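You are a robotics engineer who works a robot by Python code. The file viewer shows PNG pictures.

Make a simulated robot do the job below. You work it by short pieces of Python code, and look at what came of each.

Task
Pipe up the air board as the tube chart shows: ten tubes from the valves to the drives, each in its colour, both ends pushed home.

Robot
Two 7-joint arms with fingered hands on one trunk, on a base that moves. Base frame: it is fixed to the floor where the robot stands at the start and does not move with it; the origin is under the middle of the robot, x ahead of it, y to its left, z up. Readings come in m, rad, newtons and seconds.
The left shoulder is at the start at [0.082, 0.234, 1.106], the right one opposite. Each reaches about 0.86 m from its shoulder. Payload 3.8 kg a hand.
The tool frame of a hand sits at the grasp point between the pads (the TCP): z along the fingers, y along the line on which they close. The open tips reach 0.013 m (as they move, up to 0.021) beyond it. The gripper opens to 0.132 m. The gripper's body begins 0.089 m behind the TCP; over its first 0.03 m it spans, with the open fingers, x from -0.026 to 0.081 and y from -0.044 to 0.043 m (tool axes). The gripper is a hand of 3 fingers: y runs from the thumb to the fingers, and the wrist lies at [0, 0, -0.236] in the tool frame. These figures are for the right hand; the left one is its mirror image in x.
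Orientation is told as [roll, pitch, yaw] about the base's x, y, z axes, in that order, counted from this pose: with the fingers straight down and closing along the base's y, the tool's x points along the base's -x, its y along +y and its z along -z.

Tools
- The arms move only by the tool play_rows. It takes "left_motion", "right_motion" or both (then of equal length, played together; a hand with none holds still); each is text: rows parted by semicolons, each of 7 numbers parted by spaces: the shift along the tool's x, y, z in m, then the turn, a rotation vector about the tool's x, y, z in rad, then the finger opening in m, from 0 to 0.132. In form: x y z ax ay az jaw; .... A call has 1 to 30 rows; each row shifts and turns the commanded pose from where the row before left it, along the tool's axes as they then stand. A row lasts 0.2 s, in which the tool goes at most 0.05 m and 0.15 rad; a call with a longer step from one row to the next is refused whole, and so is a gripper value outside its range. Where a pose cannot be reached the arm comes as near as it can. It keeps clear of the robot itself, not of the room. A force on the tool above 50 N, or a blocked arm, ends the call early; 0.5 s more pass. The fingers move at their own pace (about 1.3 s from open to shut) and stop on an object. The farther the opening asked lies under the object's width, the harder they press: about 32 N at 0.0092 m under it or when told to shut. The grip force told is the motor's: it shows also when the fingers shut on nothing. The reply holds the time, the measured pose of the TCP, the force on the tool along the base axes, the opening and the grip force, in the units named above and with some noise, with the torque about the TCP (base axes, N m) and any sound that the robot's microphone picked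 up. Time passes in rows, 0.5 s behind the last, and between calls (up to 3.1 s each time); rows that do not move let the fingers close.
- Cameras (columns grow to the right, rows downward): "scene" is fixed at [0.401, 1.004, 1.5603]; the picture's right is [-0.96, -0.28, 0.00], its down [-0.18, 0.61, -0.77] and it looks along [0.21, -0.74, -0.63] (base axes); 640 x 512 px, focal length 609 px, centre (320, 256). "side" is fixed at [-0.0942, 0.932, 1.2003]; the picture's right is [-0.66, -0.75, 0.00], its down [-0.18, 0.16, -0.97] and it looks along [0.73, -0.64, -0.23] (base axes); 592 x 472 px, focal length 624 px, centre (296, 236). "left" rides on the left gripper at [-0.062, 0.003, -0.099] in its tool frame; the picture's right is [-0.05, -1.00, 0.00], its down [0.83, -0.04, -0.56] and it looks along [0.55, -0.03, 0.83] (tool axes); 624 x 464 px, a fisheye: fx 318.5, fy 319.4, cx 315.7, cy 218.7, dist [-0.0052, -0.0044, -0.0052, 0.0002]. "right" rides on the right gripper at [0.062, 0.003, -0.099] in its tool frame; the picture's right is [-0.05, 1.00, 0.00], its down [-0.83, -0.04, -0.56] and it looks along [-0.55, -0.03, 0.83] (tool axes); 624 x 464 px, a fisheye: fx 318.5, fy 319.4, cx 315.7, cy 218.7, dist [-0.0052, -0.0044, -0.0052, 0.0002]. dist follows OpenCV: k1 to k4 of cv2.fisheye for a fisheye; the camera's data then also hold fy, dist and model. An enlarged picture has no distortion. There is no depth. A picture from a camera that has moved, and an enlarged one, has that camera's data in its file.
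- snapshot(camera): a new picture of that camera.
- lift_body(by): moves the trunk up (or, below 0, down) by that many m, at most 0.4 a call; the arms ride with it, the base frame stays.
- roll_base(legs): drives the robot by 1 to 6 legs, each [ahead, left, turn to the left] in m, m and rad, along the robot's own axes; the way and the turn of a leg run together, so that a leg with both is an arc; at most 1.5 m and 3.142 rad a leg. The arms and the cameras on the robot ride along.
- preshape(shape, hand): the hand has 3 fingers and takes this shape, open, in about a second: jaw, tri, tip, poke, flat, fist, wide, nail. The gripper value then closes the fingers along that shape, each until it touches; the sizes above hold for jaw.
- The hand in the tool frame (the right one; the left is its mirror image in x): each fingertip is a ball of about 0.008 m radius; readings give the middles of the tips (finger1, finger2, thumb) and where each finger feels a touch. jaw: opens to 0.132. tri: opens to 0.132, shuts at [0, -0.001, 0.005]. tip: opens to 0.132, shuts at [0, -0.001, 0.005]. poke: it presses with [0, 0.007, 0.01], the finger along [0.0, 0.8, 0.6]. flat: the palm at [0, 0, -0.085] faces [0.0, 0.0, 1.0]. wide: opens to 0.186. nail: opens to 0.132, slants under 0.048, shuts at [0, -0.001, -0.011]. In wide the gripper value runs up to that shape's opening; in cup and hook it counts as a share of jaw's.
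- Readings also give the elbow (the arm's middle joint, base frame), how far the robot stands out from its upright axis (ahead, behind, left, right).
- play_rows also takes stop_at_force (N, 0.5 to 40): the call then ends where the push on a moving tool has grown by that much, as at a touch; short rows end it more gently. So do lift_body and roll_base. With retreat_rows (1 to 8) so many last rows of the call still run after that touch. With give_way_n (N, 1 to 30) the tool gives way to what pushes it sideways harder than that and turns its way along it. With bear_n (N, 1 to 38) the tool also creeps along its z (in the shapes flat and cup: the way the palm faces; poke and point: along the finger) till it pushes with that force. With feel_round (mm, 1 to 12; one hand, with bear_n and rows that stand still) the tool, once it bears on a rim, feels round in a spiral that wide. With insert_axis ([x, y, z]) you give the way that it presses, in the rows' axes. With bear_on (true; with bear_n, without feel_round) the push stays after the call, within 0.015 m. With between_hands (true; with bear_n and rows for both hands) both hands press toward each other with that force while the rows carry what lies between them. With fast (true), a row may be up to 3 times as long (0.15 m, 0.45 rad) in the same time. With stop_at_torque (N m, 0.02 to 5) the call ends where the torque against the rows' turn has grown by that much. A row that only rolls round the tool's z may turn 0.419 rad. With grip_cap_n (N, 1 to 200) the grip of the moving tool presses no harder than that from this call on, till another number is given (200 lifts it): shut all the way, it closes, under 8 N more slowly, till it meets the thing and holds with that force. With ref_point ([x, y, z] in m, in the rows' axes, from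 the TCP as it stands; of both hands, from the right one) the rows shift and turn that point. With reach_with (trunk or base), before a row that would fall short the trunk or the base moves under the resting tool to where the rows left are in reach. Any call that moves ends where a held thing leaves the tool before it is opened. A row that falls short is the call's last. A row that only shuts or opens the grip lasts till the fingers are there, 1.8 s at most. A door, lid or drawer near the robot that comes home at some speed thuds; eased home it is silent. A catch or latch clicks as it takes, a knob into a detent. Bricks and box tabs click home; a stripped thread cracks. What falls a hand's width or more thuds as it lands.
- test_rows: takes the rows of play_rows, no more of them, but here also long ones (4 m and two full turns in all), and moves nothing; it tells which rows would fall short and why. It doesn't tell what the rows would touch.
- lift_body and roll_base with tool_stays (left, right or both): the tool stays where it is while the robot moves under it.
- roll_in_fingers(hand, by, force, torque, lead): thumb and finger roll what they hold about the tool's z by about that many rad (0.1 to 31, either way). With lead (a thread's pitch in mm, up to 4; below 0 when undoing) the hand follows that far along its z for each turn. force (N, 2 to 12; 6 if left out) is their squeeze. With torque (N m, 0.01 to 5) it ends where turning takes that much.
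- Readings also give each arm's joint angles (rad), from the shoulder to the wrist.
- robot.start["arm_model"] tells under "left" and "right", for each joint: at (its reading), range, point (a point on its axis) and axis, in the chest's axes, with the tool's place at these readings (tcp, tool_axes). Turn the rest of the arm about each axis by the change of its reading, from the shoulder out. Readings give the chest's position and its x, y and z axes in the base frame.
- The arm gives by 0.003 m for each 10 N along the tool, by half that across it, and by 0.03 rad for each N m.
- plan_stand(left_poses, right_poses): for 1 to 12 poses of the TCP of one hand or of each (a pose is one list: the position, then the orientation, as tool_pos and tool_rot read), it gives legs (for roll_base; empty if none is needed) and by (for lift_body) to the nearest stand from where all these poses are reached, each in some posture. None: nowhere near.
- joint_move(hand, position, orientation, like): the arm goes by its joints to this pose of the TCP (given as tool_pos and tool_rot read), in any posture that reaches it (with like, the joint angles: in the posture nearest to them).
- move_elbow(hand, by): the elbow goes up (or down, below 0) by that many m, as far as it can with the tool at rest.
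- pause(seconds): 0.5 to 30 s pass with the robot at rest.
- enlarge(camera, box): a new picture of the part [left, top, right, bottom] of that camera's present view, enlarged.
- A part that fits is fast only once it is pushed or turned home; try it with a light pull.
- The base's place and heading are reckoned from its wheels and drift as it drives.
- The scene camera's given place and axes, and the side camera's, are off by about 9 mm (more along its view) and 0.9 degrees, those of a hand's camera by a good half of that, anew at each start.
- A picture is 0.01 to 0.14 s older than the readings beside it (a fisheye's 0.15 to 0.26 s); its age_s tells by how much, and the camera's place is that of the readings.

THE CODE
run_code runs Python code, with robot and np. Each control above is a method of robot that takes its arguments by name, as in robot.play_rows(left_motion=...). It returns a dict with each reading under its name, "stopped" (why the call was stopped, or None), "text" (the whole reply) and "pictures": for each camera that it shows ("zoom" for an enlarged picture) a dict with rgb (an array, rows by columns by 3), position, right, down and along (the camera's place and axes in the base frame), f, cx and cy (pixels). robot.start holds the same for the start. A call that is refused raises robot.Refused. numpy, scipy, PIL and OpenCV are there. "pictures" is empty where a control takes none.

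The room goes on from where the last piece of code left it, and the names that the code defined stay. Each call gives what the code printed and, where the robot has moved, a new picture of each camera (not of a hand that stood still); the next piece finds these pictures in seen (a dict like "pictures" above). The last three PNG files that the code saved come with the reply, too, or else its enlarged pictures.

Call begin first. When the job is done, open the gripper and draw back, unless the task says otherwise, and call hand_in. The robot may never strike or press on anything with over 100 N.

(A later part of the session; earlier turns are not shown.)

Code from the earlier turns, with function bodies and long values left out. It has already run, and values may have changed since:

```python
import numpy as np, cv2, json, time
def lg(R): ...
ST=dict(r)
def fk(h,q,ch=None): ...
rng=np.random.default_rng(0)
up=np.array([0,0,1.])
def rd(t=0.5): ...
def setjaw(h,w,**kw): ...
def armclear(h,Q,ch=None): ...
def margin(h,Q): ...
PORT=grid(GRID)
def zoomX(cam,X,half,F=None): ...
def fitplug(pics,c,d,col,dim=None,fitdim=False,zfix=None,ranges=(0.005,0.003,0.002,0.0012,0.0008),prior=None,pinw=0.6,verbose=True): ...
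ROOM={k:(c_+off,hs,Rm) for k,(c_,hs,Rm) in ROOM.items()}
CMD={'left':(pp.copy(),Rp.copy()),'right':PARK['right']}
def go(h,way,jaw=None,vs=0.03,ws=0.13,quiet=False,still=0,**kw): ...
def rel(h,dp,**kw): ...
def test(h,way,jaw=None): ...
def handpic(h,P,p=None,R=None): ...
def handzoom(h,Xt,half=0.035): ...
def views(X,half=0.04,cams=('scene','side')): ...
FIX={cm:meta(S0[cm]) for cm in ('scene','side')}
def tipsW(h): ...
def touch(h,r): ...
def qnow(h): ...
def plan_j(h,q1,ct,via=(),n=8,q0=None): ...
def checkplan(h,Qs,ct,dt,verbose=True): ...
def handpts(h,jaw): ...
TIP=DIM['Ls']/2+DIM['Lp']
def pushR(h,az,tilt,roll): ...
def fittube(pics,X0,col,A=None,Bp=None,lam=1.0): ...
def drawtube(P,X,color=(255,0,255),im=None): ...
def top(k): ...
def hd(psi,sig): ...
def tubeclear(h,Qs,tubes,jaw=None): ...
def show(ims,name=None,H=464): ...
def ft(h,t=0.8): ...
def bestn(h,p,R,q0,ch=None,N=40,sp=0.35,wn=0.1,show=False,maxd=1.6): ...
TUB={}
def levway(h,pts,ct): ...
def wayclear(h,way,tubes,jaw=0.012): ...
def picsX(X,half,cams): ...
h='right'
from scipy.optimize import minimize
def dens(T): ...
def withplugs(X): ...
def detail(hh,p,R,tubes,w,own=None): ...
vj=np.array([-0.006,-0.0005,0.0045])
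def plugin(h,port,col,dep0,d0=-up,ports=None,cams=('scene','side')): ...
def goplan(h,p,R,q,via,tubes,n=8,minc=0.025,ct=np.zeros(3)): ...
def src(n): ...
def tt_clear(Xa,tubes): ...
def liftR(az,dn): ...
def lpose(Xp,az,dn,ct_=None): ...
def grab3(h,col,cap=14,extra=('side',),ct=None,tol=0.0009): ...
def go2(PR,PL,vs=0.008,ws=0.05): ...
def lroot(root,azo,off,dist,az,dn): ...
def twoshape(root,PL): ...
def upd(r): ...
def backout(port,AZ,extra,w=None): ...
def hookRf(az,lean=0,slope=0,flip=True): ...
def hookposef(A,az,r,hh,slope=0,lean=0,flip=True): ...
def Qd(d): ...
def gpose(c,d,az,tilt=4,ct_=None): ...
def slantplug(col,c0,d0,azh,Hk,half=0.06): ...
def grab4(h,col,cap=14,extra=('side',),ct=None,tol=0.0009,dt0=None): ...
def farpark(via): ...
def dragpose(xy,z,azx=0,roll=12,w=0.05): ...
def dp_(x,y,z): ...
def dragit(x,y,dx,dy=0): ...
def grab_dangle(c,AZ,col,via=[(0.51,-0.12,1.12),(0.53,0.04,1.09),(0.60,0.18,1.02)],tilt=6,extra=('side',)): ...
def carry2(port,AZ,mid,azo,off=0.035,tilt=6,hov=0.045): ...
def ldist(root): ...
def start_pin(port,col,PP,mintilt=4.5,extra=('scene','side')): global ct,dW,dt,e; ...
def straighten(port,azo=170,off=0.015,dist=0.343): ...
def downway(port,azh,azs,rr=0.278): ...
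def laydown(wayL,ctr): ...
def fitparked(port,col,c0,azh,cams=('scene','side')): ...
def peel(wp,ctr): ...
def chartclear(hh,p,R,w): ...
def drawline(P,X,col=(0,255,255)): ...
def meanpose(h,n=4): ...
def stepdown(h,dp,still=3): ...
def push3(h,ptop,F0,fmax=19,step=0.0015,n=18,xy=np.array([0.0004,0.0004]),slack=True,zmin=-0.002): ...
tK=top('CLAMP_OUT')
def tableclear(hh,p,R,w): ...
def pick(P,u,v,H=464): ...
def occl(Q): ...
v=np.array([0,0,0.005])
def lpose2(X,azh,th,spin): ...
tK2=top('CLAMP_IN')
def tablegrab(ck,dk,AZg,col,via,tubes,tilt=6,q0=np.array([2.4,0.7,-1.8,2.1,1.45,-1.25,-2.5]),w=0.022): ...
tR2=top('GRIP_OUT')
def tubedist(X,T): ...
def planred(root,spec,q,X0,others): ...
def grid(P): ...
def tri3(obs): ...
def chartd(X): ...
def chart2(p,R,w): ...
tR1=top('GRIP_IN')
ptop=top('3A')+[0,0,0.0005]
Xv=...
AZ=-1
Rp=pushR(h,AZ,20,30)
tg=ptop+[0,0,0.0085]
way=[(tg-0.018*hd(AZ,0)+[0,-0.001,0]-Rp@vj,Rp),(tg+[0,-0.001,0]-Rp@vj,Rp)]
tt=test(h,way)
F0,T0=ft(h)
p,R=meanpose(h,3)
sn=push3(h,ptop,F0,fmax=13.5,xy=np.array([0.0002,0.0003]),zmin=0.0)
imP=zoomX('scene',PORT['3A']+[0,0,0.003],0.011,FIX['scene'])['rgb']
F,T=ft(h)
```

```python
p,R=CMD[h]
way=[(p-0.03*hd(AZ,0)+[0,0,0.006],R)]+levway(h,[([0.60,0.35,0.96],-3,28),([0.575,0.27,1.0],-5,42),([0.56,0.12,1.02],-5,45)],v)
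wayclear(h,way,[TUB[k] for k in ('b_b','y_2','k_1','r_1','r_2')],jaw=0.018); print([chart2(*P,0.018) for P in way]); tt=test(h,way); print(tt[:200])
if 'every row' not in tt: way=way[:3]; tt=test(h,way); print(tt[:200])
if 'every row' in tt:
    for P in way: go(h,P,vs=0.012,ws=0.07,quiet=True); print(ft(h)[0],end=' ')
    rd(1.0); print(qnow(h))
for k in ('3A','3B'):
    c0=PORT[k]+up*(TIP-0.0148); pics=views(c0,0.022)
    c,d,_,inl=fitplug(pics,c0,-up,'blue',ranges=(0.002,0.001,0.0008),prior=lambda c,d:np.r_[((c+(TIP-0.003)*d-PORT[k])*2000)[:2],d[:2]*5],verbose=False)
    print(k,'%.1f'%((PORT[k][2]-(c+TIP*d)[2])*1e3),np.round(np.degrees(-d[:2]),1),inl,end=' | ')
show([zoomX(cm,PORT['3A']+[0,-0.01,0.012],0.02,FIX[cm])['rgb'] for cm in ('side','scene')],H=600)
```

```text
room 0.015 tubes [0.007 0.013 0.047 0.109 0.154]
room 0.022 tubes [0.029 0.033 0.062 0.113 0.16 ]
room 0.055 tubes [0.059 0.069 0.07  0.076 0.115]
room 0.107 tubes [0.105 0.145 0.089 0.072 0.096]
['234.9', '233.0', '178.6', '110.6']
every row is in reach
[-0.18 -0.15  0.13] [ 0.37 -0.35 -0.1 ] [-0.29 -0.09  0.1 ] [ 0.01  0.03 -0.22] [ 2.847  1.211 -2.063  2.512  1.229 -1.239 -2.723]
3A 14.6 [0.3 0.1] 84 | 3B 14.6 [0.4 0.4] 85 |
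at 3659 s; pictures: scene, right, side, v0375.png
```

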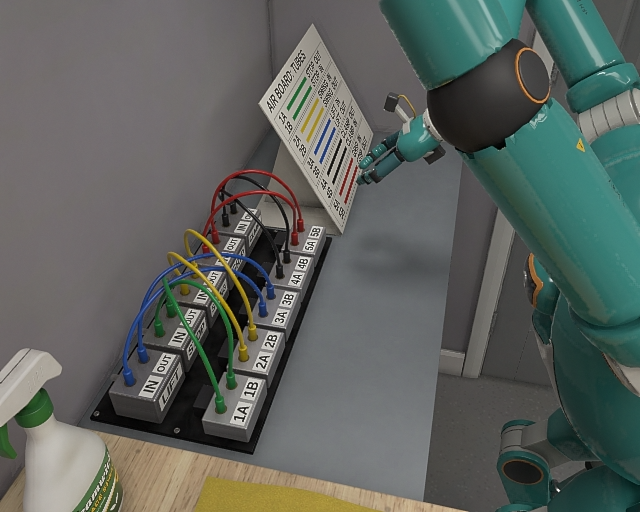

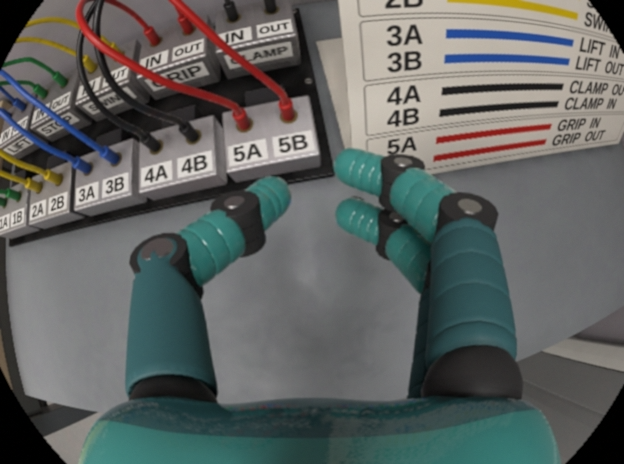

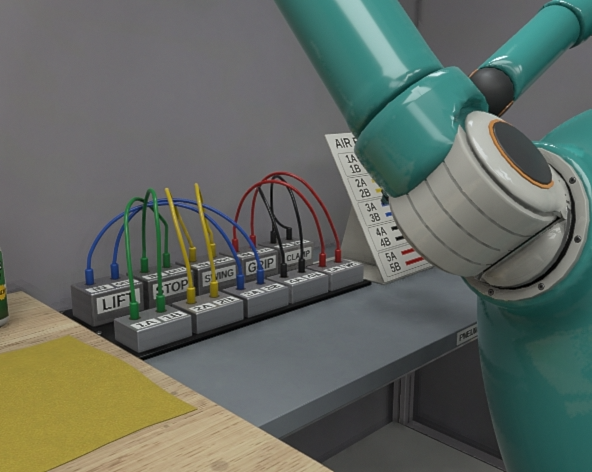

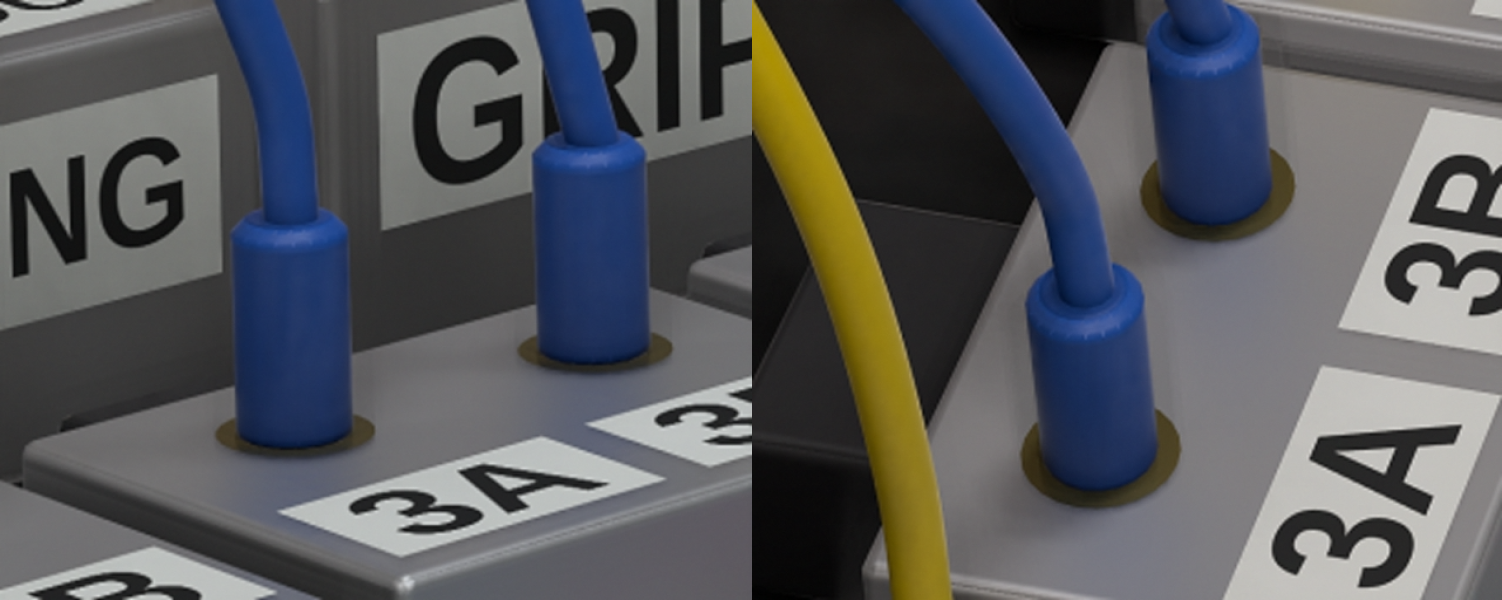

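```python
pics=views(np.array([0.74,0.22,0.98]),0.12)
for k,col,A_,B_ in (('r_2','red',tR2,top('5B')),('r_1','red',tR1,top('5A')),('k_2','black',tK2,top('4B')),('k_1','black',tK,top('4A'))):
    TUB[k]=fittube(pics,TUB[k],col,A=A_,Bp=B_)
print(np.round(TUB['k_1'][:7],4)); print(np.round(TUB['r_2'][10:],3)); print({k:(np.round(v_[0],3),np.round(v_[1],3)) for k,v_ in ROOM.items()})
def densH(hh,w):
    H=handpts(hh,w); Hs=[H]
    for k in (10,14,18):
        for j in range(3): Hs.append(np.array([H[k+j]*(1-f)+H[k+j+1]*f for f in (0.33,0.66)]))
    return np.vstack(Hs)
def boxd(X,k):
    cc,hh_,RR=ROOM[k]; L=np.abs((X-cc)@RR)-hh_; return np.linalg.norm(np.maximum(L,0),axis=1)
TD={k:dens(dens(withplugs(TUB[k]))) for k in ('r_1','r_2','k_2','k_1')}; TD['k_1']=TD['k_1'][np.linalg.norm(TD['k_1']-tK,axis=1)>0.06]
def clr(hh,p,R,w):
    H=densH(hh,w); X=p+H[:,:3]@R.T; r_=H[:,3]
    o={'chart':(chartd(X)-r_).min(),'leg':(boxd(X,'chartleg')-r_).min(),'wall':(0.865-X[:,0]-r_).min(),'top':(X[:,2]-r_-np.where(X[:,0]>0.76,0.912,0.892)).min()}
    for k,T in TD.items(): o[k]=(np.linalg.norm(X[:,None]-T[None],axis=-1)-r_[:,None]-0.003).min()
    return o
T1=np.array([0.801,0.159,0.928]); T2=np.array([0.801,0.139,0.957]); res=[]
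w=0.016; tt_=np.array([0,-(0.0085+w/2),0.005])
for az in range(-20,50,10):
  for tl in range(10,80,10):
    for ro in range(-60,91,15):
      R=pushR(h,az,tl,ro); c1=clr(h,T1-R@tt_,R,w); c2=clr(h,T2-R@tt_,R,w)
      hard=min(min(c[k] for k in ('chart','leg','wall','top')) for c in (c1,c2)); soft=min(min(c[k] for k in TD) for c in (c1,c2))
      res.append((min(hard-0.004,soft+0.003),az,tl,ro,hard,soft))
res.sort(reverse=True)
for r_ in res[:15]:
    _,az,tl,ro,hard,soft=r_; R=pushR(h,az,tl,ro); q=bestn(h,T1-R@tt_,R,np.array([2.4,0.6,-1.8,1.7,0.6,-1.0,-2.4]),sp=0.7,maxd=3,wn=0.01,N=80)
    print(az,tl,ro,'hard %.0f soft %.0f'%(hard*1e3,soft*1e3),None if q is None else (np.round(q,2),round(float(margin(h,q)),2),np.round(armclear(h,q)[0],3)))
```

```text
[[0.8009 0.1392 0.9346]
 [0.8021 0.1538 0.9391]
 [0.8033 0.1661 0.9483]
 [0.803  0.1757 0.9605]
 [0.8006 0.1849 0.9727]
 [0.7976 0.1953 0.9838]
 [0.7938 0.2063 0.994 ]]
[[0.733 0.215 1.056]
 [0.72  0.207 1.053]
 [0.708 0.199 1.047]
 [0.698 0.192 1.038]
 [0.69  0.185 1.027]
 [0.683 0.177 1.014]
 [0.679 0.17  1.001]
 [0.676 0.163 0.988]
 [0.674 0.156 0.974]
 [0.673 0.15  0.96 ]
 [0.672 0.144 0.945]
 [0.671 0.138 0.931]
 [0.672 0.134 0.916]]
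{'table': (array([0.638, 0.124, 0.809]), array([0.245, 0.5  , 0.043])), 'wall': (array([1.368, 0.324, 1.009]), array([0.5, 1.5, 1. ])), 'wall2': (array([ 0.588, -0.876,  1.009]), array([1. , 0.5, 1. ])), 'valves': (array([0.653, 0.346, 0.869]), array([0.032, 0.228, 0.024])), 'drives': (array([0.783, 0.354, 0.879]), array([0.035, 0.228, 0.035])), 'wood': (array([0.513, 1.02 , 0.7  ]), array([0.34 , 0.4  , 0.201])), 'bottle': (array([0.748, 0.754, 1.039]), array([0.06, 0.07, 0.14])), 'chart': (array([ 0.7  , -0.131,  0.984]), array([0.012, 0.228, 0.155])), 'chartleg': (array([ 0.758, -0.131,  0.929]), array([0.05, 0.2 , 0.09]))}
-20 70 90 hard 8 soft 4 (array([ 2.3 ,  0.62, -1.95,  0.92, -1.26,  1.19, -2.07]), 0.62, np.float64(0.048))
-20 70 75 hard 8 soft 6 (array([ 2.32,  0.62, -2.01,  0.94, -1.21,  1.16, -1.81]), 0.55, np.float64(0.046))
-20 70 60 hard 8 soft 3 (array([ 2.3 ,  0.65, -1.94,  0.97, -1.28,  1.19, -1.52]), 0.63, np.float64(0.043))
-10 60 60 hard 6 soft 6 (array([ 2.25,  0.8 , -1.8 ,  1.27, -1.64,  1.1 , -1.42]), 0.72, np.float64(0.052))
-10 60 45 hard 6 soft 3 (array([ 1.84,  0.75, -1.05,  1.29, -2.13,  1.5 , -1.28]), 0.51, np.float64(0.051))
-10 70 45 hard 4 soft 2 (array([ 2.17,  0.73, -1.65,  1.04, -1.5 ,  1.26, -1.4 ]), 0.74, np.float64(0.032))
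-20 70 45 hard 4 soft -1 (array([ 2.04,  0.69, -1.34,  1.01, -1.78,  1.47, -1.23]), 0.54, np.float64(0.038))
-20 60 45 hard 8 soft -4 (array([ 2.12,  0.77, -1.56,  1.24, -1.82,  1.32, -1.01]), 0.69, np.float64(0.063))
-20 60 60 hard 8 soft -4 (array([ 2.52,  0.59, -2.36,  1.21, -1.18,  0.87, -1.32]), 0.21, np.float64(0.065))
-20 60 30 hard 6 soft -4 (array([ 2.56,  0.57, -2.45,  1.26, -1.12,  0.8 , -0.79]), 0.12, np.float64(0.065))
-20 60 75 hard 8 soft -4 (array([ 2.28,  0.72, -1.85,  1.19, -1.61,  1.16, -1.53]), 0.69, np.float64(0.067))
-10 70 75 hard 2 soft 8 (array([ 2.34,  0.65, -2.05,  0.98, -1.15,  1.08, -1.99]), 0.51, np.float64(0.036))
-20 70 30 hard 2 soft -5 (array([ 2.06,  0.71, -1.41,  1.04, -1.72,  1.43, -0.95]), 0.57, np.float64(0.041))
-10 60 30 hard 2 soft 0 (array([ 2.03,  0.83, -1.42,  1.32, -1.89,  1.3 , -0.92]), 0.7, np.float64(0.051))
-10 60 15 hard 2 soft -4 (array([ 2.46,  0.74, -2.2 ,  1.33, -1.38,  0.85, -0.61]), 0.36, np.float64(0.052))
at 3659 s; pictures: 6180_zoom.png, 6181_zoom.png
```

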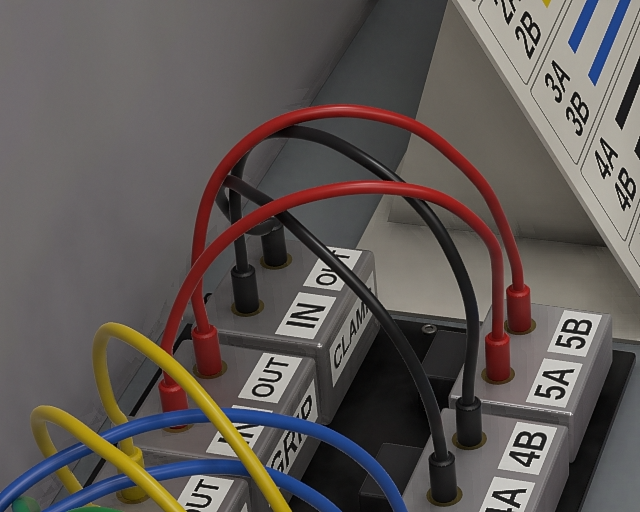

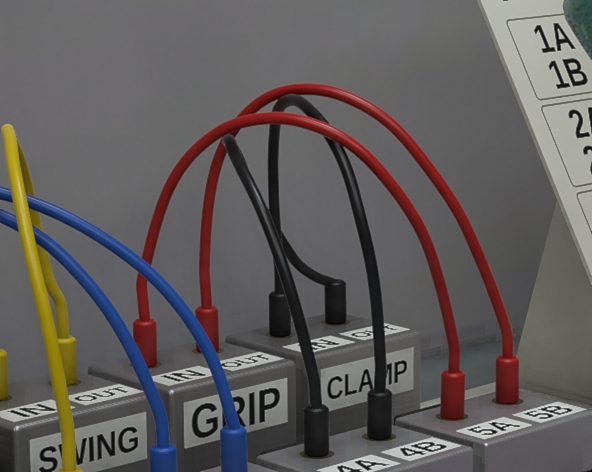

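```python
O=np.array([0.801,0.138,0.9346])
def thumbT(w): return np.array([0,-(0.0085+w/2),0.005])
def arcpt(th,rho=0.02,dx=0.005):
    t=np.radians(th); return O+np.array([dx,rho*np.sin(t)+0.011*np.cos(t),rho*np.cos(t)-0.011*np.sin(t)])
Kp=np.array([0.8027,0.160,0.9437])
def kpath(R):
    out=[]; pD=Kp-R@np.array([0,0,-0.010])
    for back in (0.13,0.09,0.06,0.03,0.0): out.append((pD-back*R[:,2],0.018))
    out.append((np.array([0.806,0.160,0.929])-R@thumbT(0.004),0.004))
    for th in (45,10,-30): out.append((arcpt(th)-R@thumbT(0.004),0.004))
    return out
def kscore(x,verbose=False):
    R=pushR(h,*x); cs=[clr(h,p,R,w) for p,w in kpath(R)]
    m={k:min(c[k] for c in cs) for k in cs[0]}
    if verbose: print(np.round(x),{k:round(v_*1e3) for k,v_ in m.items()},'ytool',np.round(R[:,1],2),'z',np.round(R[:,2],2))
    return min(m['chart']-0.008,m['leg']-0.006,m['wall']-0.008,m['top']+0.002,min(m[k] for k in TD)+0.004)-0.02*max(0,abs(R[1,1])-0.45)
cand=[np.array([rng.uniform(-50,20),rng.uniform(50,88),rng.uniform(40,130)]) for _ in range(350)]
sc_=[kscore(x) for x in cand]; idx=np.argsort(sc_)[::-1][:4]; bestk=[]
for i in idx:
    r_=minimize(lambda x:-kscore(x),cand[i],method='Nelder-Mead',options=dict(maxfev=80,initial_simplex=np.vstack([cand[i],cand[i]+np.eye(3)*4]))); kscore(r_.x,True); bestk.append(r_.x)
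    R=pushR(h,*r_.x); KP=kpath(R)
    for q0 in (np.array([2.3,0.62,-1.95,0.92,-1.26,1.19,-2.07]),np.array([2.3,0.62,-1.95,0.92,1.88,-1.19,1.07])):
        for j in (0,4,8): q=bestn(h,KP[j][0],R,q0,sp=0.4,wn=0.03,show=True,N=60)
```

```text
[-23.  71.  88.] {'chart': 13, 'leg': 38, 'wall': 13, 'top': 4, 'r_1': 37, 'r_2': 1, 'k_2': 2, 'k_1': 8} ytool [ 0.86 -0.4   0.33] z [ 0.3  -0.13 -0.94]
[ 2.46  0.68 -1.79  1.01 -1.29  1.46 -1.93] marg 0.51 arm 0.135 all 0.040
[ 2.3   0.61 -1.94  0.94 -1.27  1.21 -1.96] marg 0.62 arm 0.052 all 0.002
[ 2.33  0.65 -1.95  0.89 -1.23  1.25 -2.05] marg 0.62 arm 0.049 all 0.002
[ 2.47  0.68 -1.81  1.01  1.87 -1.45  1.21] marg 0.50 arm 0.135 all 0.040
[ 2.3   0.61 -1.95  0.94  1.88 -1.21  1.18] marg 0.62 arm 0.052 all 0.002
[ 2.33  0.65 -1.94  0.89  1.91 -1.26  1.1 ] marg 0.62 arm 0.049 all 0.002
[-23.  71.  87.] {'chart': 13, 'leg': 38, 'wall': 13, 'top': 4, 'r_1': 38, 'r_2': 1, 'k_2': 2, 'k_1': 8} ytool [ 0.85 -0.41  0.33] z [ 0.3  -0.13 -0.95]
[ 2.47  0.68 -1.81  1.   -1.27  1.45 -1.93] marg 0.50 arm 0.135 all 0.040
[ 2.3   0.61 -1.94  0.93 -1.26  1.21 -1.95] marg 0.62 arm 0.052 all 0.002
[ 2.33  0.65 -1.95  0.89 -1.23  1.26 -2.04] marg 0.62 arm 0.049 all 0.002
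[ 2.47  0.68 -1.81  1.    1.87 -1.45  1.22] marg 0.50 arm 0.135 all 0.040
[ 2.3   0.61 -1.95  0.93  1.89 -1.21  1.19] marg 0.62 arm 0.052 all 0.002
[ 2.33  0.65 -1.95  0.89  1.91 -1.26  1.1 ] marg 0.62 arm 0.049 all 0.002
[-19.  73.  91.] {'chart': 12, 'leg': 43, 'wall': 10, 'top': 4, 'r_1': 35, 'r_2': -1, 'k_2': 6, 'k_1': 5} ytool [ 0.91 -0.3   0.29] z [ 0.27 -0.09 -0.96]
[ 2.47  0.67 -1.83  0.94 -1.2   1.45 -2.11] marg 0.50 arm 0.125 all 0.041
[ 2.33  0.59 -2.06  0.89 -1.09  1.17 -2.15] marg 0.50 arm 0.048 all 0.002
[ 2.32  0.63 -1.95  0.82 -1.17  1.27 -2.22] marg 0.62 arm 0.045 all -0.003
[ 2.45  0.68 -1.8   0.94  1.92 -1.46  1.03] marg 0.51 arm 0.125 all 0.041
[ 2.33  0.59 -2.06  0.89  2.05 -1.17  0.99] marg 0.50 arm 0.048 all 0.002
[ 2.32  0.63 -1.94  0.82  1.97 -1.27  0.92] marg 0.62 arm 0.045 all -0.003
[-23.  71.  86.] {'chart': 13, 'leg': 36, 'wall': 13, 'top': 4, 'r_1': 40, 'r_2': 1, 'k_2': 1, 'k_1': 10} ytool [ 0.84 -0.44  0.32] z [ 0.29 -0.13 -0.95]
[ 2.46  0.68 -1.8   0.99 -1.27  1.46 -1.9 ] marg 0.50 arm 0.133 all 0.039
[ 2.29  0.61 -1.94  0.92 -1.26  1.22 -1.93] marg 0.63 arm 0.051 all 0.002
[ 2.33  0.64 -1.95  0.87 -1.21  1.26 -2.02] marg 0.61 arm 0.049 all 0.002
[ 2.46  0.68 -1.81  0.99  1.88 -1.46  1.24] marg 0.50 arm 0.133 all 0.039
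[ 2.3   0.61 -1.95  0.92  1.9  -1.22  1.21] marg 0.61 arm 0.051 all 0.002
[ 2.33  0.64 -1.95  0.87  1.93 -1.26  1.12] marg 0.61 arm 0.049 all 0.002
at 3659 s; pictures: none, as the robot has not moved
```

```python
RK=pushR(h,-23,71,88); KP=kpath(RK); pD=KP[4][0]; pH=pD-0.20*RK[:,2]; print(np.round(pH,3))
TT=list(TUB.values())
for q0 in (np.array([2.5,0.68,-1.8,1.0,-1.27,1.55,-1.93]),np.array([2.5,0.68,-1.8,1.0,1.87,-1.55,1.21])):
    qH=bestn(h,pH,RK,q0,sp=0.3,wn=0.05,show=True)
    if qH is None: continue
    for via in ([(0.56,0.15,1.14),(0.66,0.18,1.19)],):
        Qs=plan_j(h,qH,np.zeros(3),via=via,n=10); print(checkplan(h,Qs,np.zeros(3),np.array([-1.,0,0]),verbose=False),tubeclear(h,Qs,TT)); print(np.round(np.array(Qs),2)); print(np.round([fk(h,q)[0] for q in Qs],3))
```

```text
[0.746 0.184 1.123]
[ 2.56  0.67 -1.76  0.94 -1.24  1.58 -1.97] marg 0.41 arm 0.136 all 0.055
(np.float64(0.05500967423925601), np.float64(0.18528849490080784)) 0.05088425117078046
[[ 2.89  1.47 -2.04  2.43  1.32 -1.02 -2.65]
 [ 2.89  1.83 -2.19  2.43  1.04 -0.57 -2.57]
 [ 2.86  1.92 -2.3   2.43  0.57 -0.16 -2.5 ]
 [ 2.76  1.83 -2.19  2.39  0.25 -0.04 -2.42]
 [ 2.73  1.69 -2.13  2.13 -0.01  0.26 -2.34]
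 [ 2.73  1.52 -2.05  1.86 -0.26  0.56 -2.27]
 [ 2.73  1.33 -1.98  1.61 -0.5   0.84 -2.19]
 [ 2.7   1.12 -1.92  1.39 -0.74  1.11 -2.12]
 [ 2.64  0.89 -1.85  1.18 -0.98  1.36 -2.04]
 [ 2.56  0.67 -1.76  0.94 -1.24  1.58 -1.97]]
[[0.575 0.123 1.07 ]
 [0.604 0.098 1.115]
 [0.585 0.126 1.137]
 [0.58  0.156 1.15 ]
 [0.61  0.165 1.165]
 [0.64  0.174 1.18 ]
 [0.669 0.18  1.183]
 [0.694 0.182 1.163]
 [0.72  0.183 1.143]
 [0.746 0.184 1.123]]
[ 2.54  0.67 -1.73  0.94  1.87 -1.59  1.18] marg 0.41 arm 0.137 all 0.055
(np.float64(0.05547752267596805), np.float64(0.16485997608375566)) 0.05088423027426933
[[ 2.89  1.19 -1.98  2.43  1.38 -1.3  -2.33]
 [ 2.89  1.22 -1.87  2.42  1.4  -1.36 -1.94]
 [ 2.89  1.21 -1.77  2.33  1.48 -1.42 -1.55]
 [ 2.89  1.14 -1.76  2.17  1.55 -1.46 -1.16]
 [ 2.89  1.03 -1.8   1.97  1.61 -1.49 -0.77]
 [ 2.85  0.95 -1.8   1.76  1.66 -1.51 -0.38]
 [ 2.79  0.88 -1.78  1.55  1.72 -1.54  0.01]
 [ 2.71  0.81 -1.77  1.36  1.77 -1.57  0.4 ]
 [ 2.63  0.74 -1.75  1.15  1.83 -1.59  0.79]
 [ 2.54  0.67 -1.73  0.94  1.87 -1.59  1.18]]
[[0.557 0.129 1.059]
 [0.558 0.138 1.093]
 [0.559 0.147 1.128]
 [0.58  0.156 1.15 ]
 [0.61  0.165 1.165]
 [0.64  0.174 1.18 ]
 [0.669 0.18  1.183]
 [0.694 0.182 1.163]
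 [0.72  0.183 1.143]
 [0.746 0.184 1.123]]
at 3659 s; pictures: none, as the robot has not moved
```

```python
ok=goplan(h,pH,RK,qH,[(0.56,0.15,1.14),(0.66,0.18,1.19)],TT,n=10); rd(1.0)
p,R=meanpose(h,3); print(np.round((p-pH)*1e3,1),np.round(lg(R@RK.T),3))
print(test(h,[(p_,RK) for p_,w_ in KP])[:200])
def hoverpics(half=0.05):
    pics=picsX(O+[0,0.015,0.01],half,('scene','side','right'))
    return [drawline(P,np.vstack([TUB['k_1'][:5],tipsW(h)])) for P in pics]
show(hoverpics(),H=560)
```

```text
clear 0.055 other 0.165 tubes 0.051
right at [0.7459 0.1835 1.1236] cmd-meas [-0.1  0.6 -0.3] 0.3deg F [0.5, -0.3, 0.1] w 0.0181 g 0.1 q [ 2.52  0.67 -1.67  0.94  1.83 -1.62  1.19]
[-0.1 -0.4  0.4] [0.003 0.001 0.003]
every row is in reach
at 3673 s; pictures: scene, right, side, v0376.png
```

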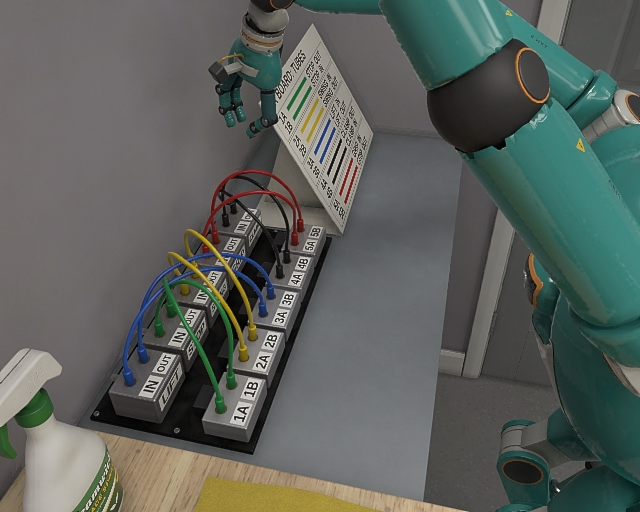

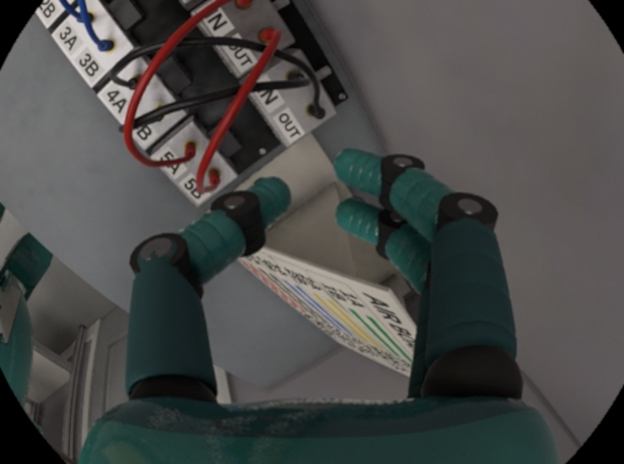

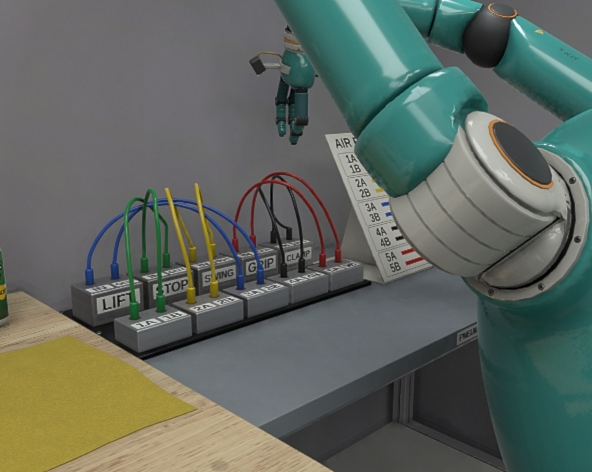

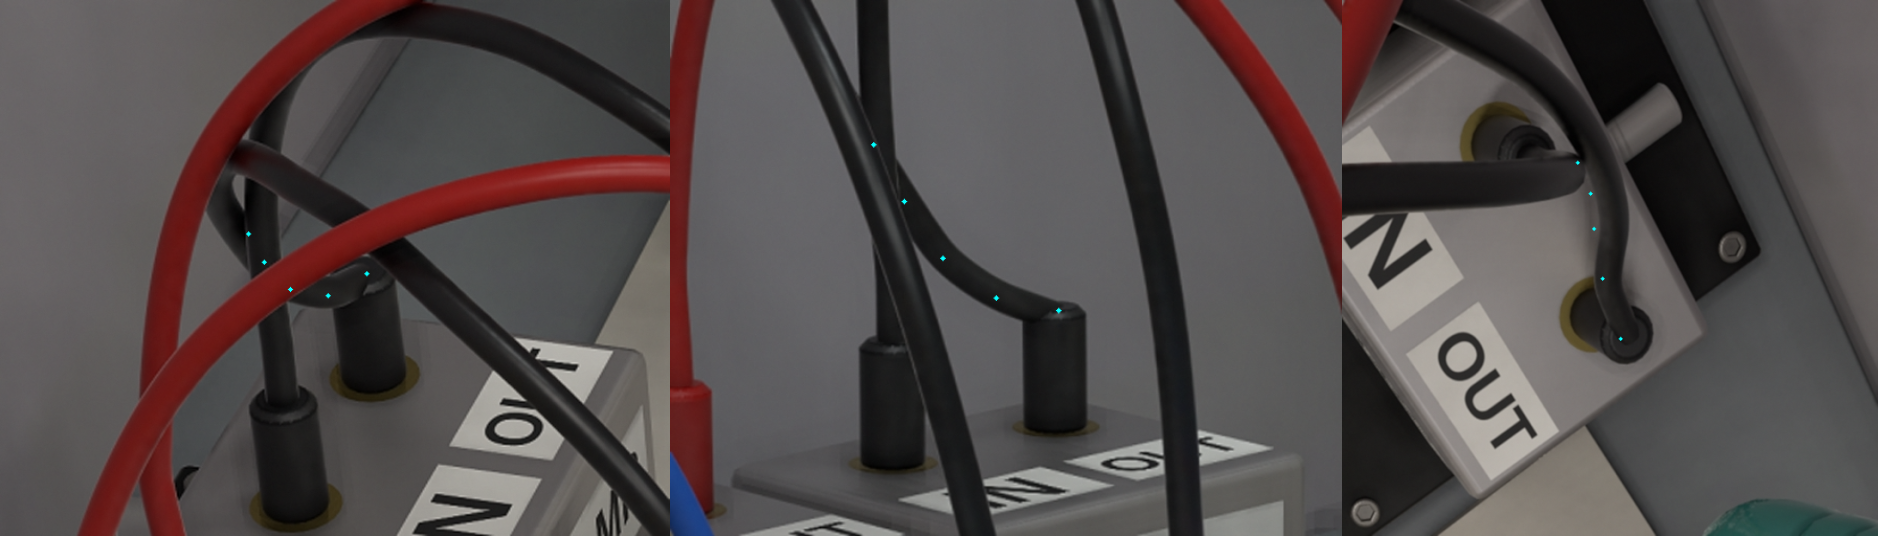

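```python
p,R=meanpose(h,2); pics=views(O+[-0.02,0.05,0.04],0.08)+[handpic(h,handzoom(h,R.T@(O+[-0.02,0.05,0.03]-p),0.08),p,R)]
X0=TUB['k_1'].copy(); X0[1:8,0]+=np.array([0.002,0.003,0.004,0.005,0.004,0.003,0.002]); Y=fittube(pics,X0,'black',A=tK,Bp=top('4A')); print(np.round(Y[:7],4)); TUB['k_1']=Y
im_=[drawtube(P,Y) for P in pics]
Kp=np.array([np.interp(0.160,Y[:5,1],Y[:5,0]),0.160,np.interp(0.160,Y[:5,1],Y[:5,2])]); print(Kp)
KP=kpath(RK); print({k:round(v_*1e3) for k,v_ in clr(h,KP[4][0],RK,0.018).items()})
for j in (0,1,2,3):
    r=go(h,(KP[j][0],RK),vs=0.005,quiet=True,stop_at_force=3); print(j,r['stopped'],ft(h)[0])
    if r['stopped']: break
show(im_); show(hoverpics(),H=560)
```

```text
[[0.801  0.1397 0.9345]
 [0.8041 0.1539 0.9397]
 [0.8064 0.1655 0.9499]
 [0.8064 0.1745 0.9626]
 [0.8041 0.1838 0.9747]
 [0.7998 0.1948 0.985 ]
 [0.7947 0.2062 0.9945]]
[0.8053 0.16   0.945 ]
{'chart': 41, 'leg': 58, 'wall': 16, 'top': 5, 'r_1': 39, 'r_2': 4, 'k_2': 1, 'k_1': 11}
0 None [ 0.08  0.18 -0.04]
1 None [-0.04 -0.07  0.  ]
2 None [0.   0.02 0.12]
3 None [-0.22 -0.08  0.11]
at 3686 s; pictures: scene, right, side, v0377.png, v0378.png
```

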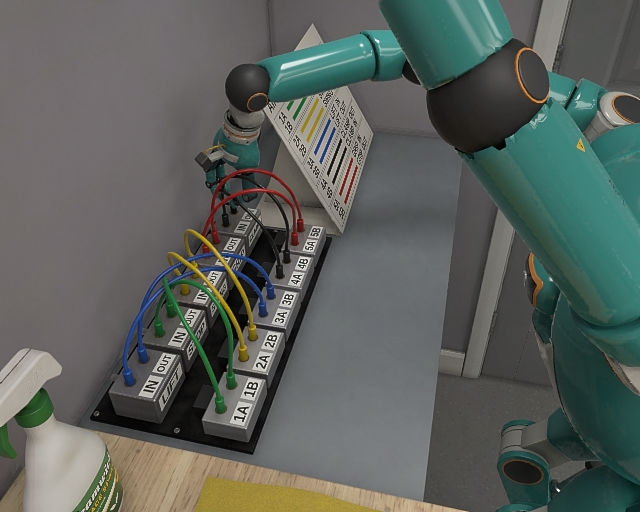

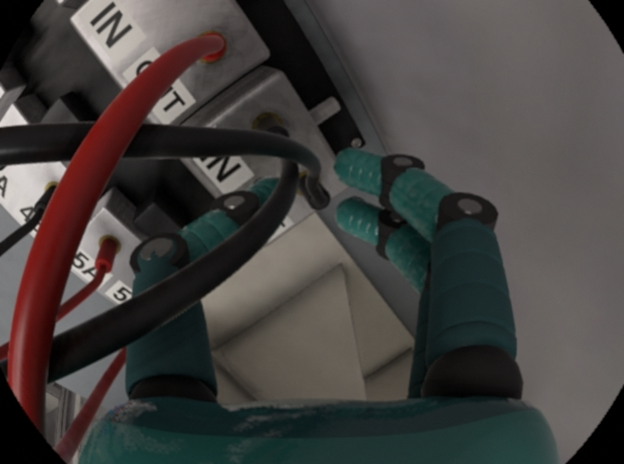

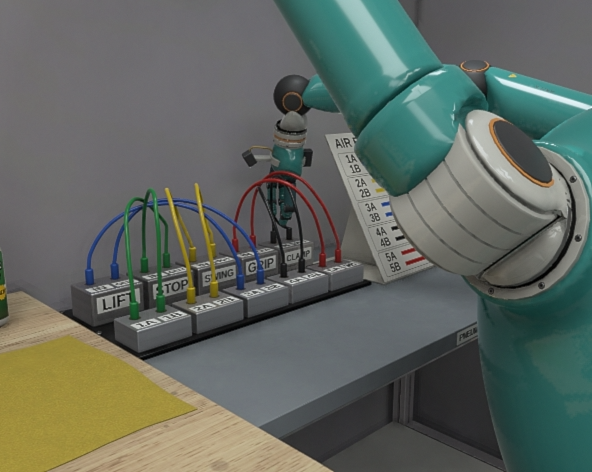

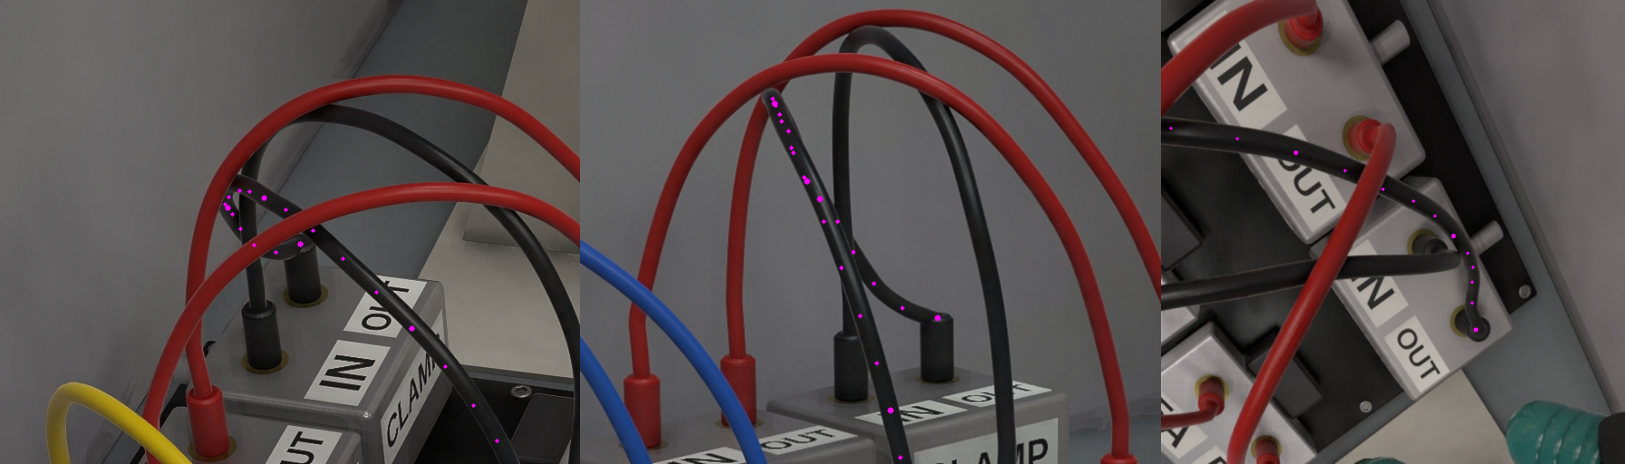

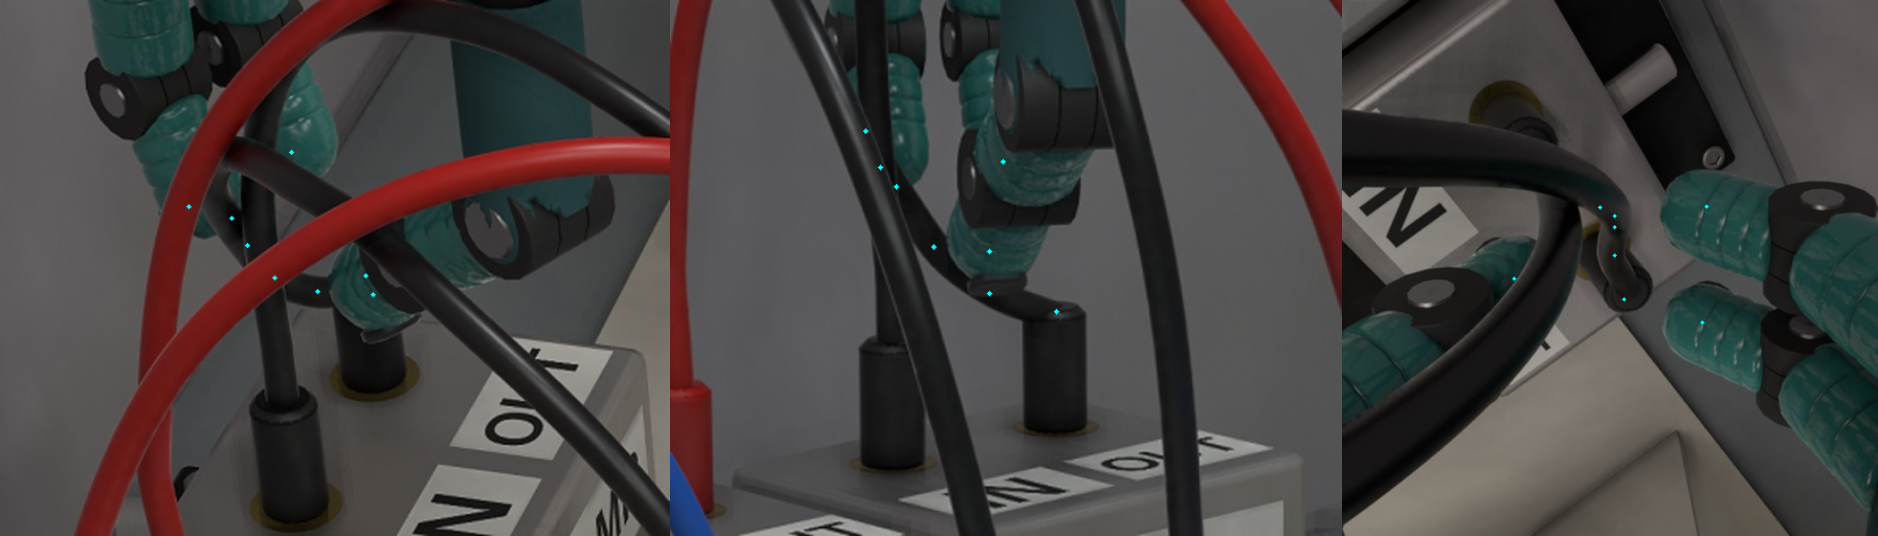

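```python
pD=KP[4][0]+[0,-0.003,0.001]
r=go(h,(pD,RK),vs=0.003,quiet=True,stop_at_force=2.5); print(r['stopped'],ft(h)[0]); imA=hoverpics(0.04)
if not r['stopped']:
    p1=np.array([0.8075,0.158,0.930])-RK@thumbT(0.005); print({k:round(v_*1e3) for k,v_ in clr(h,p1,RK,0.005).items()},np.round((p1-pD)*1e3,1))
    setjaw(h,0.005,grip_cap_n=5); print(ST[h+'_grip_width'],ft(h)[0])
    r=go(h,(p1,RK),vs=0.002,quiet=True,stop_at_force=2.5); print(r['stopped'],ft(h)[0]); print(np.round(tipsW(h),4))
show(imA,H=500); show(hoverpics(0.04),H=500)
```

```text
None [-0.14 -0.1   0.2 ]
{'chart': 39, 'leg': 57, 'wall': 11, 'top': 10, 'r_1': 48, 'r_2': 12, 'k_2': 5, 'k_1': 17} [ 7.1 -1.5  1.7]
0.0083 [ 1.07 -0.79  0.52]
None [-0.49  0.66 -0.05]
[[0.8305 0.1608 0.9368]
 [0.8203 0.1395 0.9377]
 [0.8059 0.1597 0.9294]]
at 3693 s; pictures: scene, right, side, v0379.png, v0380.png
```

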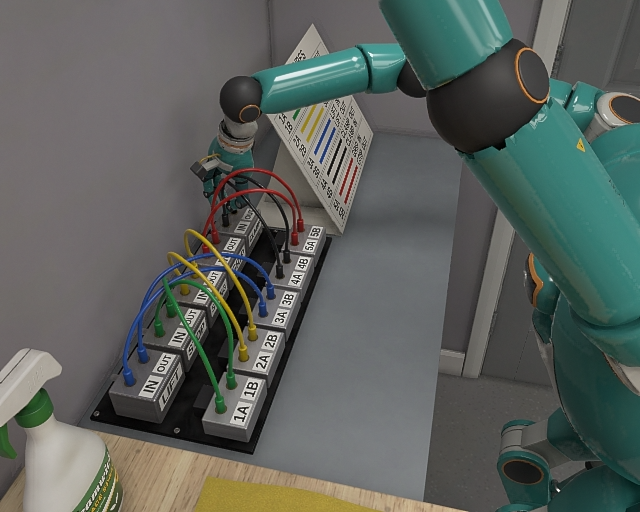

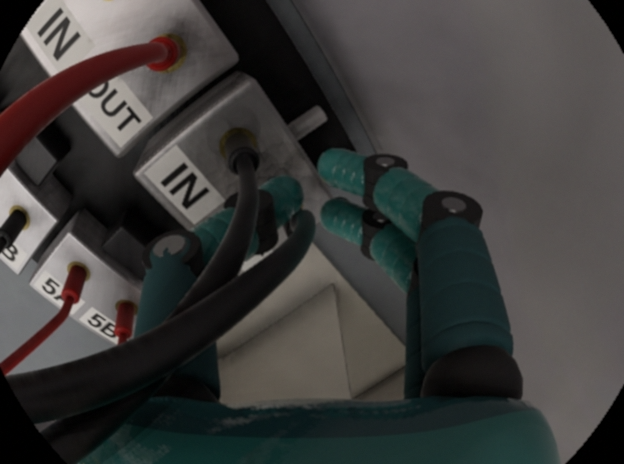

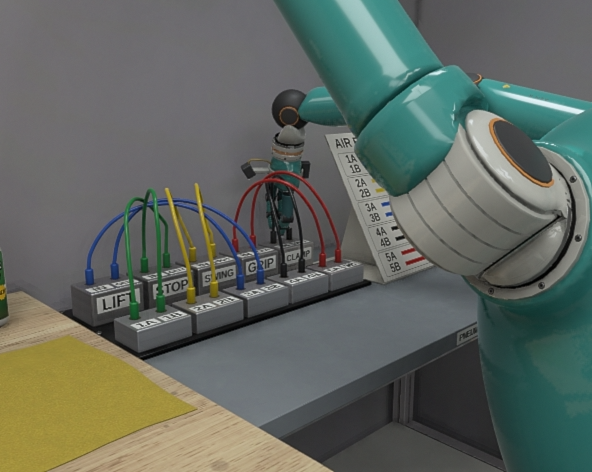

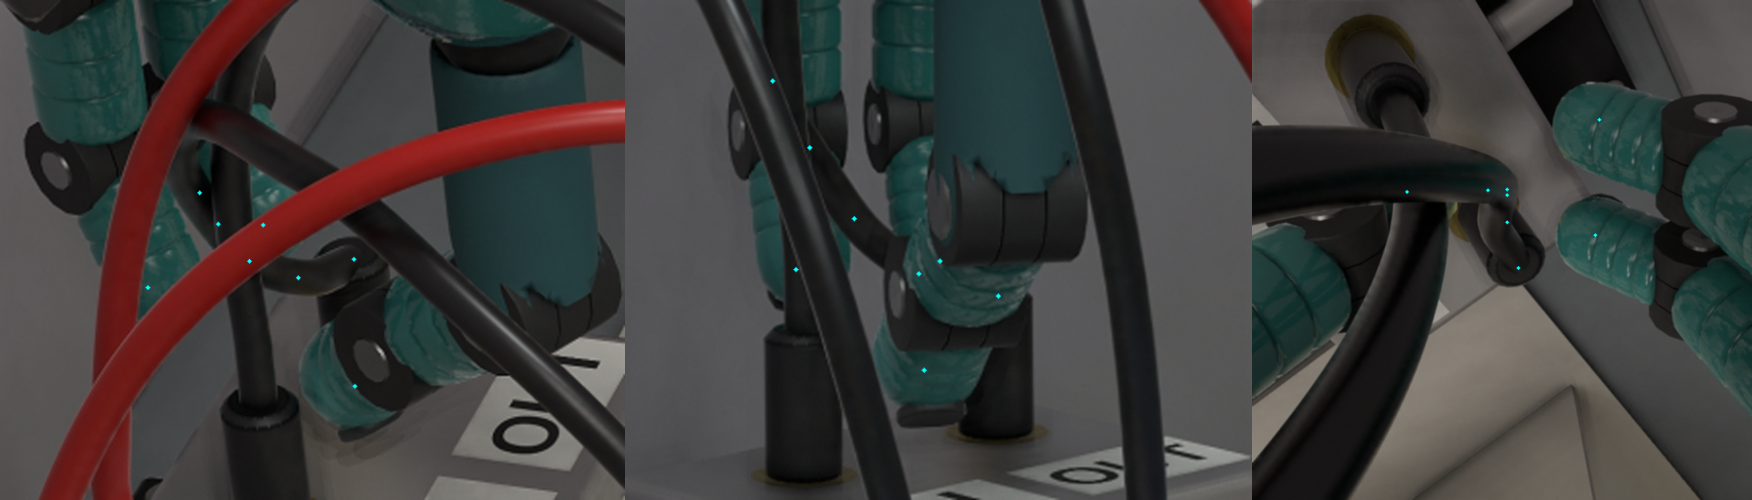

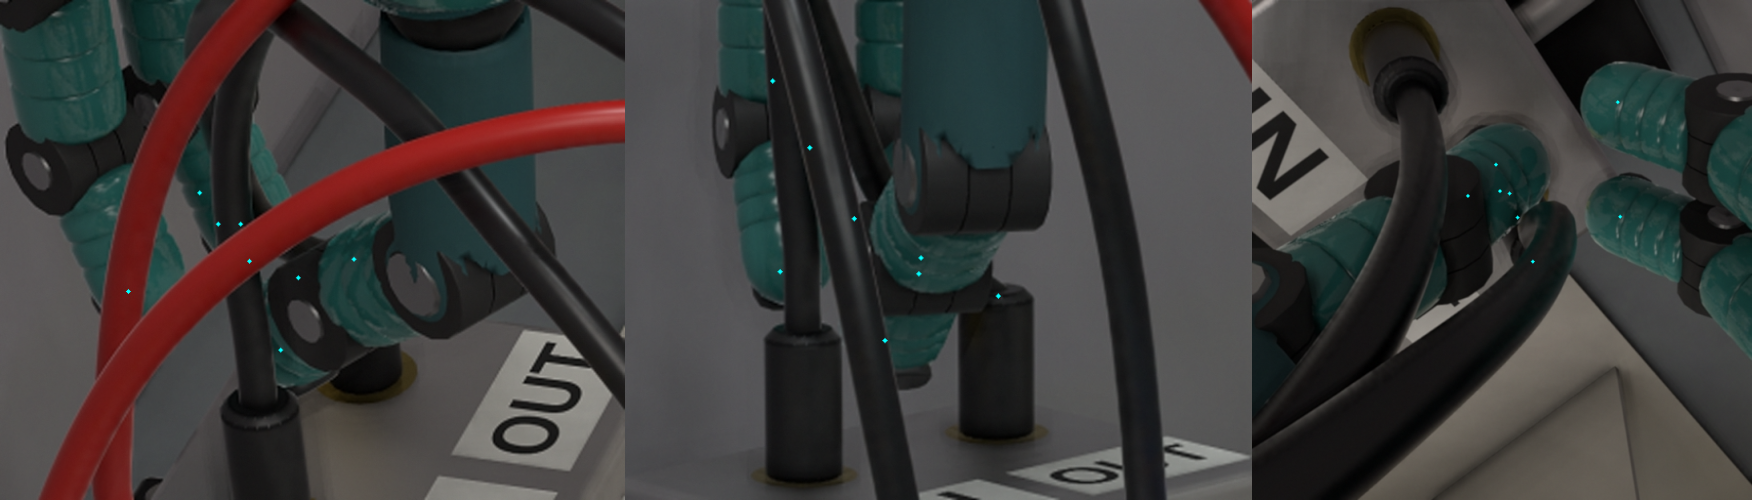

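```python
def rootfit(X0=None,half=0.07):
    p,R=meanpose(h,2); ctr=O+[-0.015,0.025,0.045]; pics=views(ctr,half)+[handpic(h,handzoom(h,R.T@(O+[0,0.01,0.03]-p),0.045),p,R)]
    Y=fittube(pics,TUB['k_1'] if X0 is None else X0,'black',A=tK,Bp=top('4A'),lam=0.3); D=np.diff(Y[:7],axis=0)
    print(np.round(Y[:7],4)); print('lean y',np.round(np.degrees(np.arctan2(D[:,1],D[:,2]))),'lean x',np.round(np.degrees(np.arcsin(D[:,0]/np.linalg.norm(D,axis=1)))))
    return Y,pics
X0=TUB['k_1'].copy(); X0[1:12]+=np.array([[0.002,-0.002,0.004],[0.004,-0.008,0.007],[0.003,-0.012,0.008],[0.002,-0.016,0.010],[0,-0.02,0.014],[-0.002,-0.022,0.017],[-0.003,-0.023,0.018],[-0.003,-0.022,0.017],[-0.003,-0.02,0.015],[-0.002,-0.016,0.012],[0,-0.012,0.008]])
Y,pics=rootfit(X0); show([drawtube(P,Y) for P in pics],H=560); print(touch(h,rd()),ST[h+'_grip_width'])
```

```text
[[0.8016 0.1392 0.936 ]
 [0.8089 0.1484 0.9463]
 [0.8113 0.1568 0.959 ]
 [0.8082 0.1649 0.9717]
 [0.8047 0.1729 0.9844]
 [0.8026 0.1812 0.9974]
 [0.7981 0.1905 1.0089]]
lean y [42. 33. 32. 32. 33. 39.] lean x [ 28.   9. -12. -13.  -8. -17.]
None 0.0042
at 3694 s; pictures: scene, side, v0381.png
```

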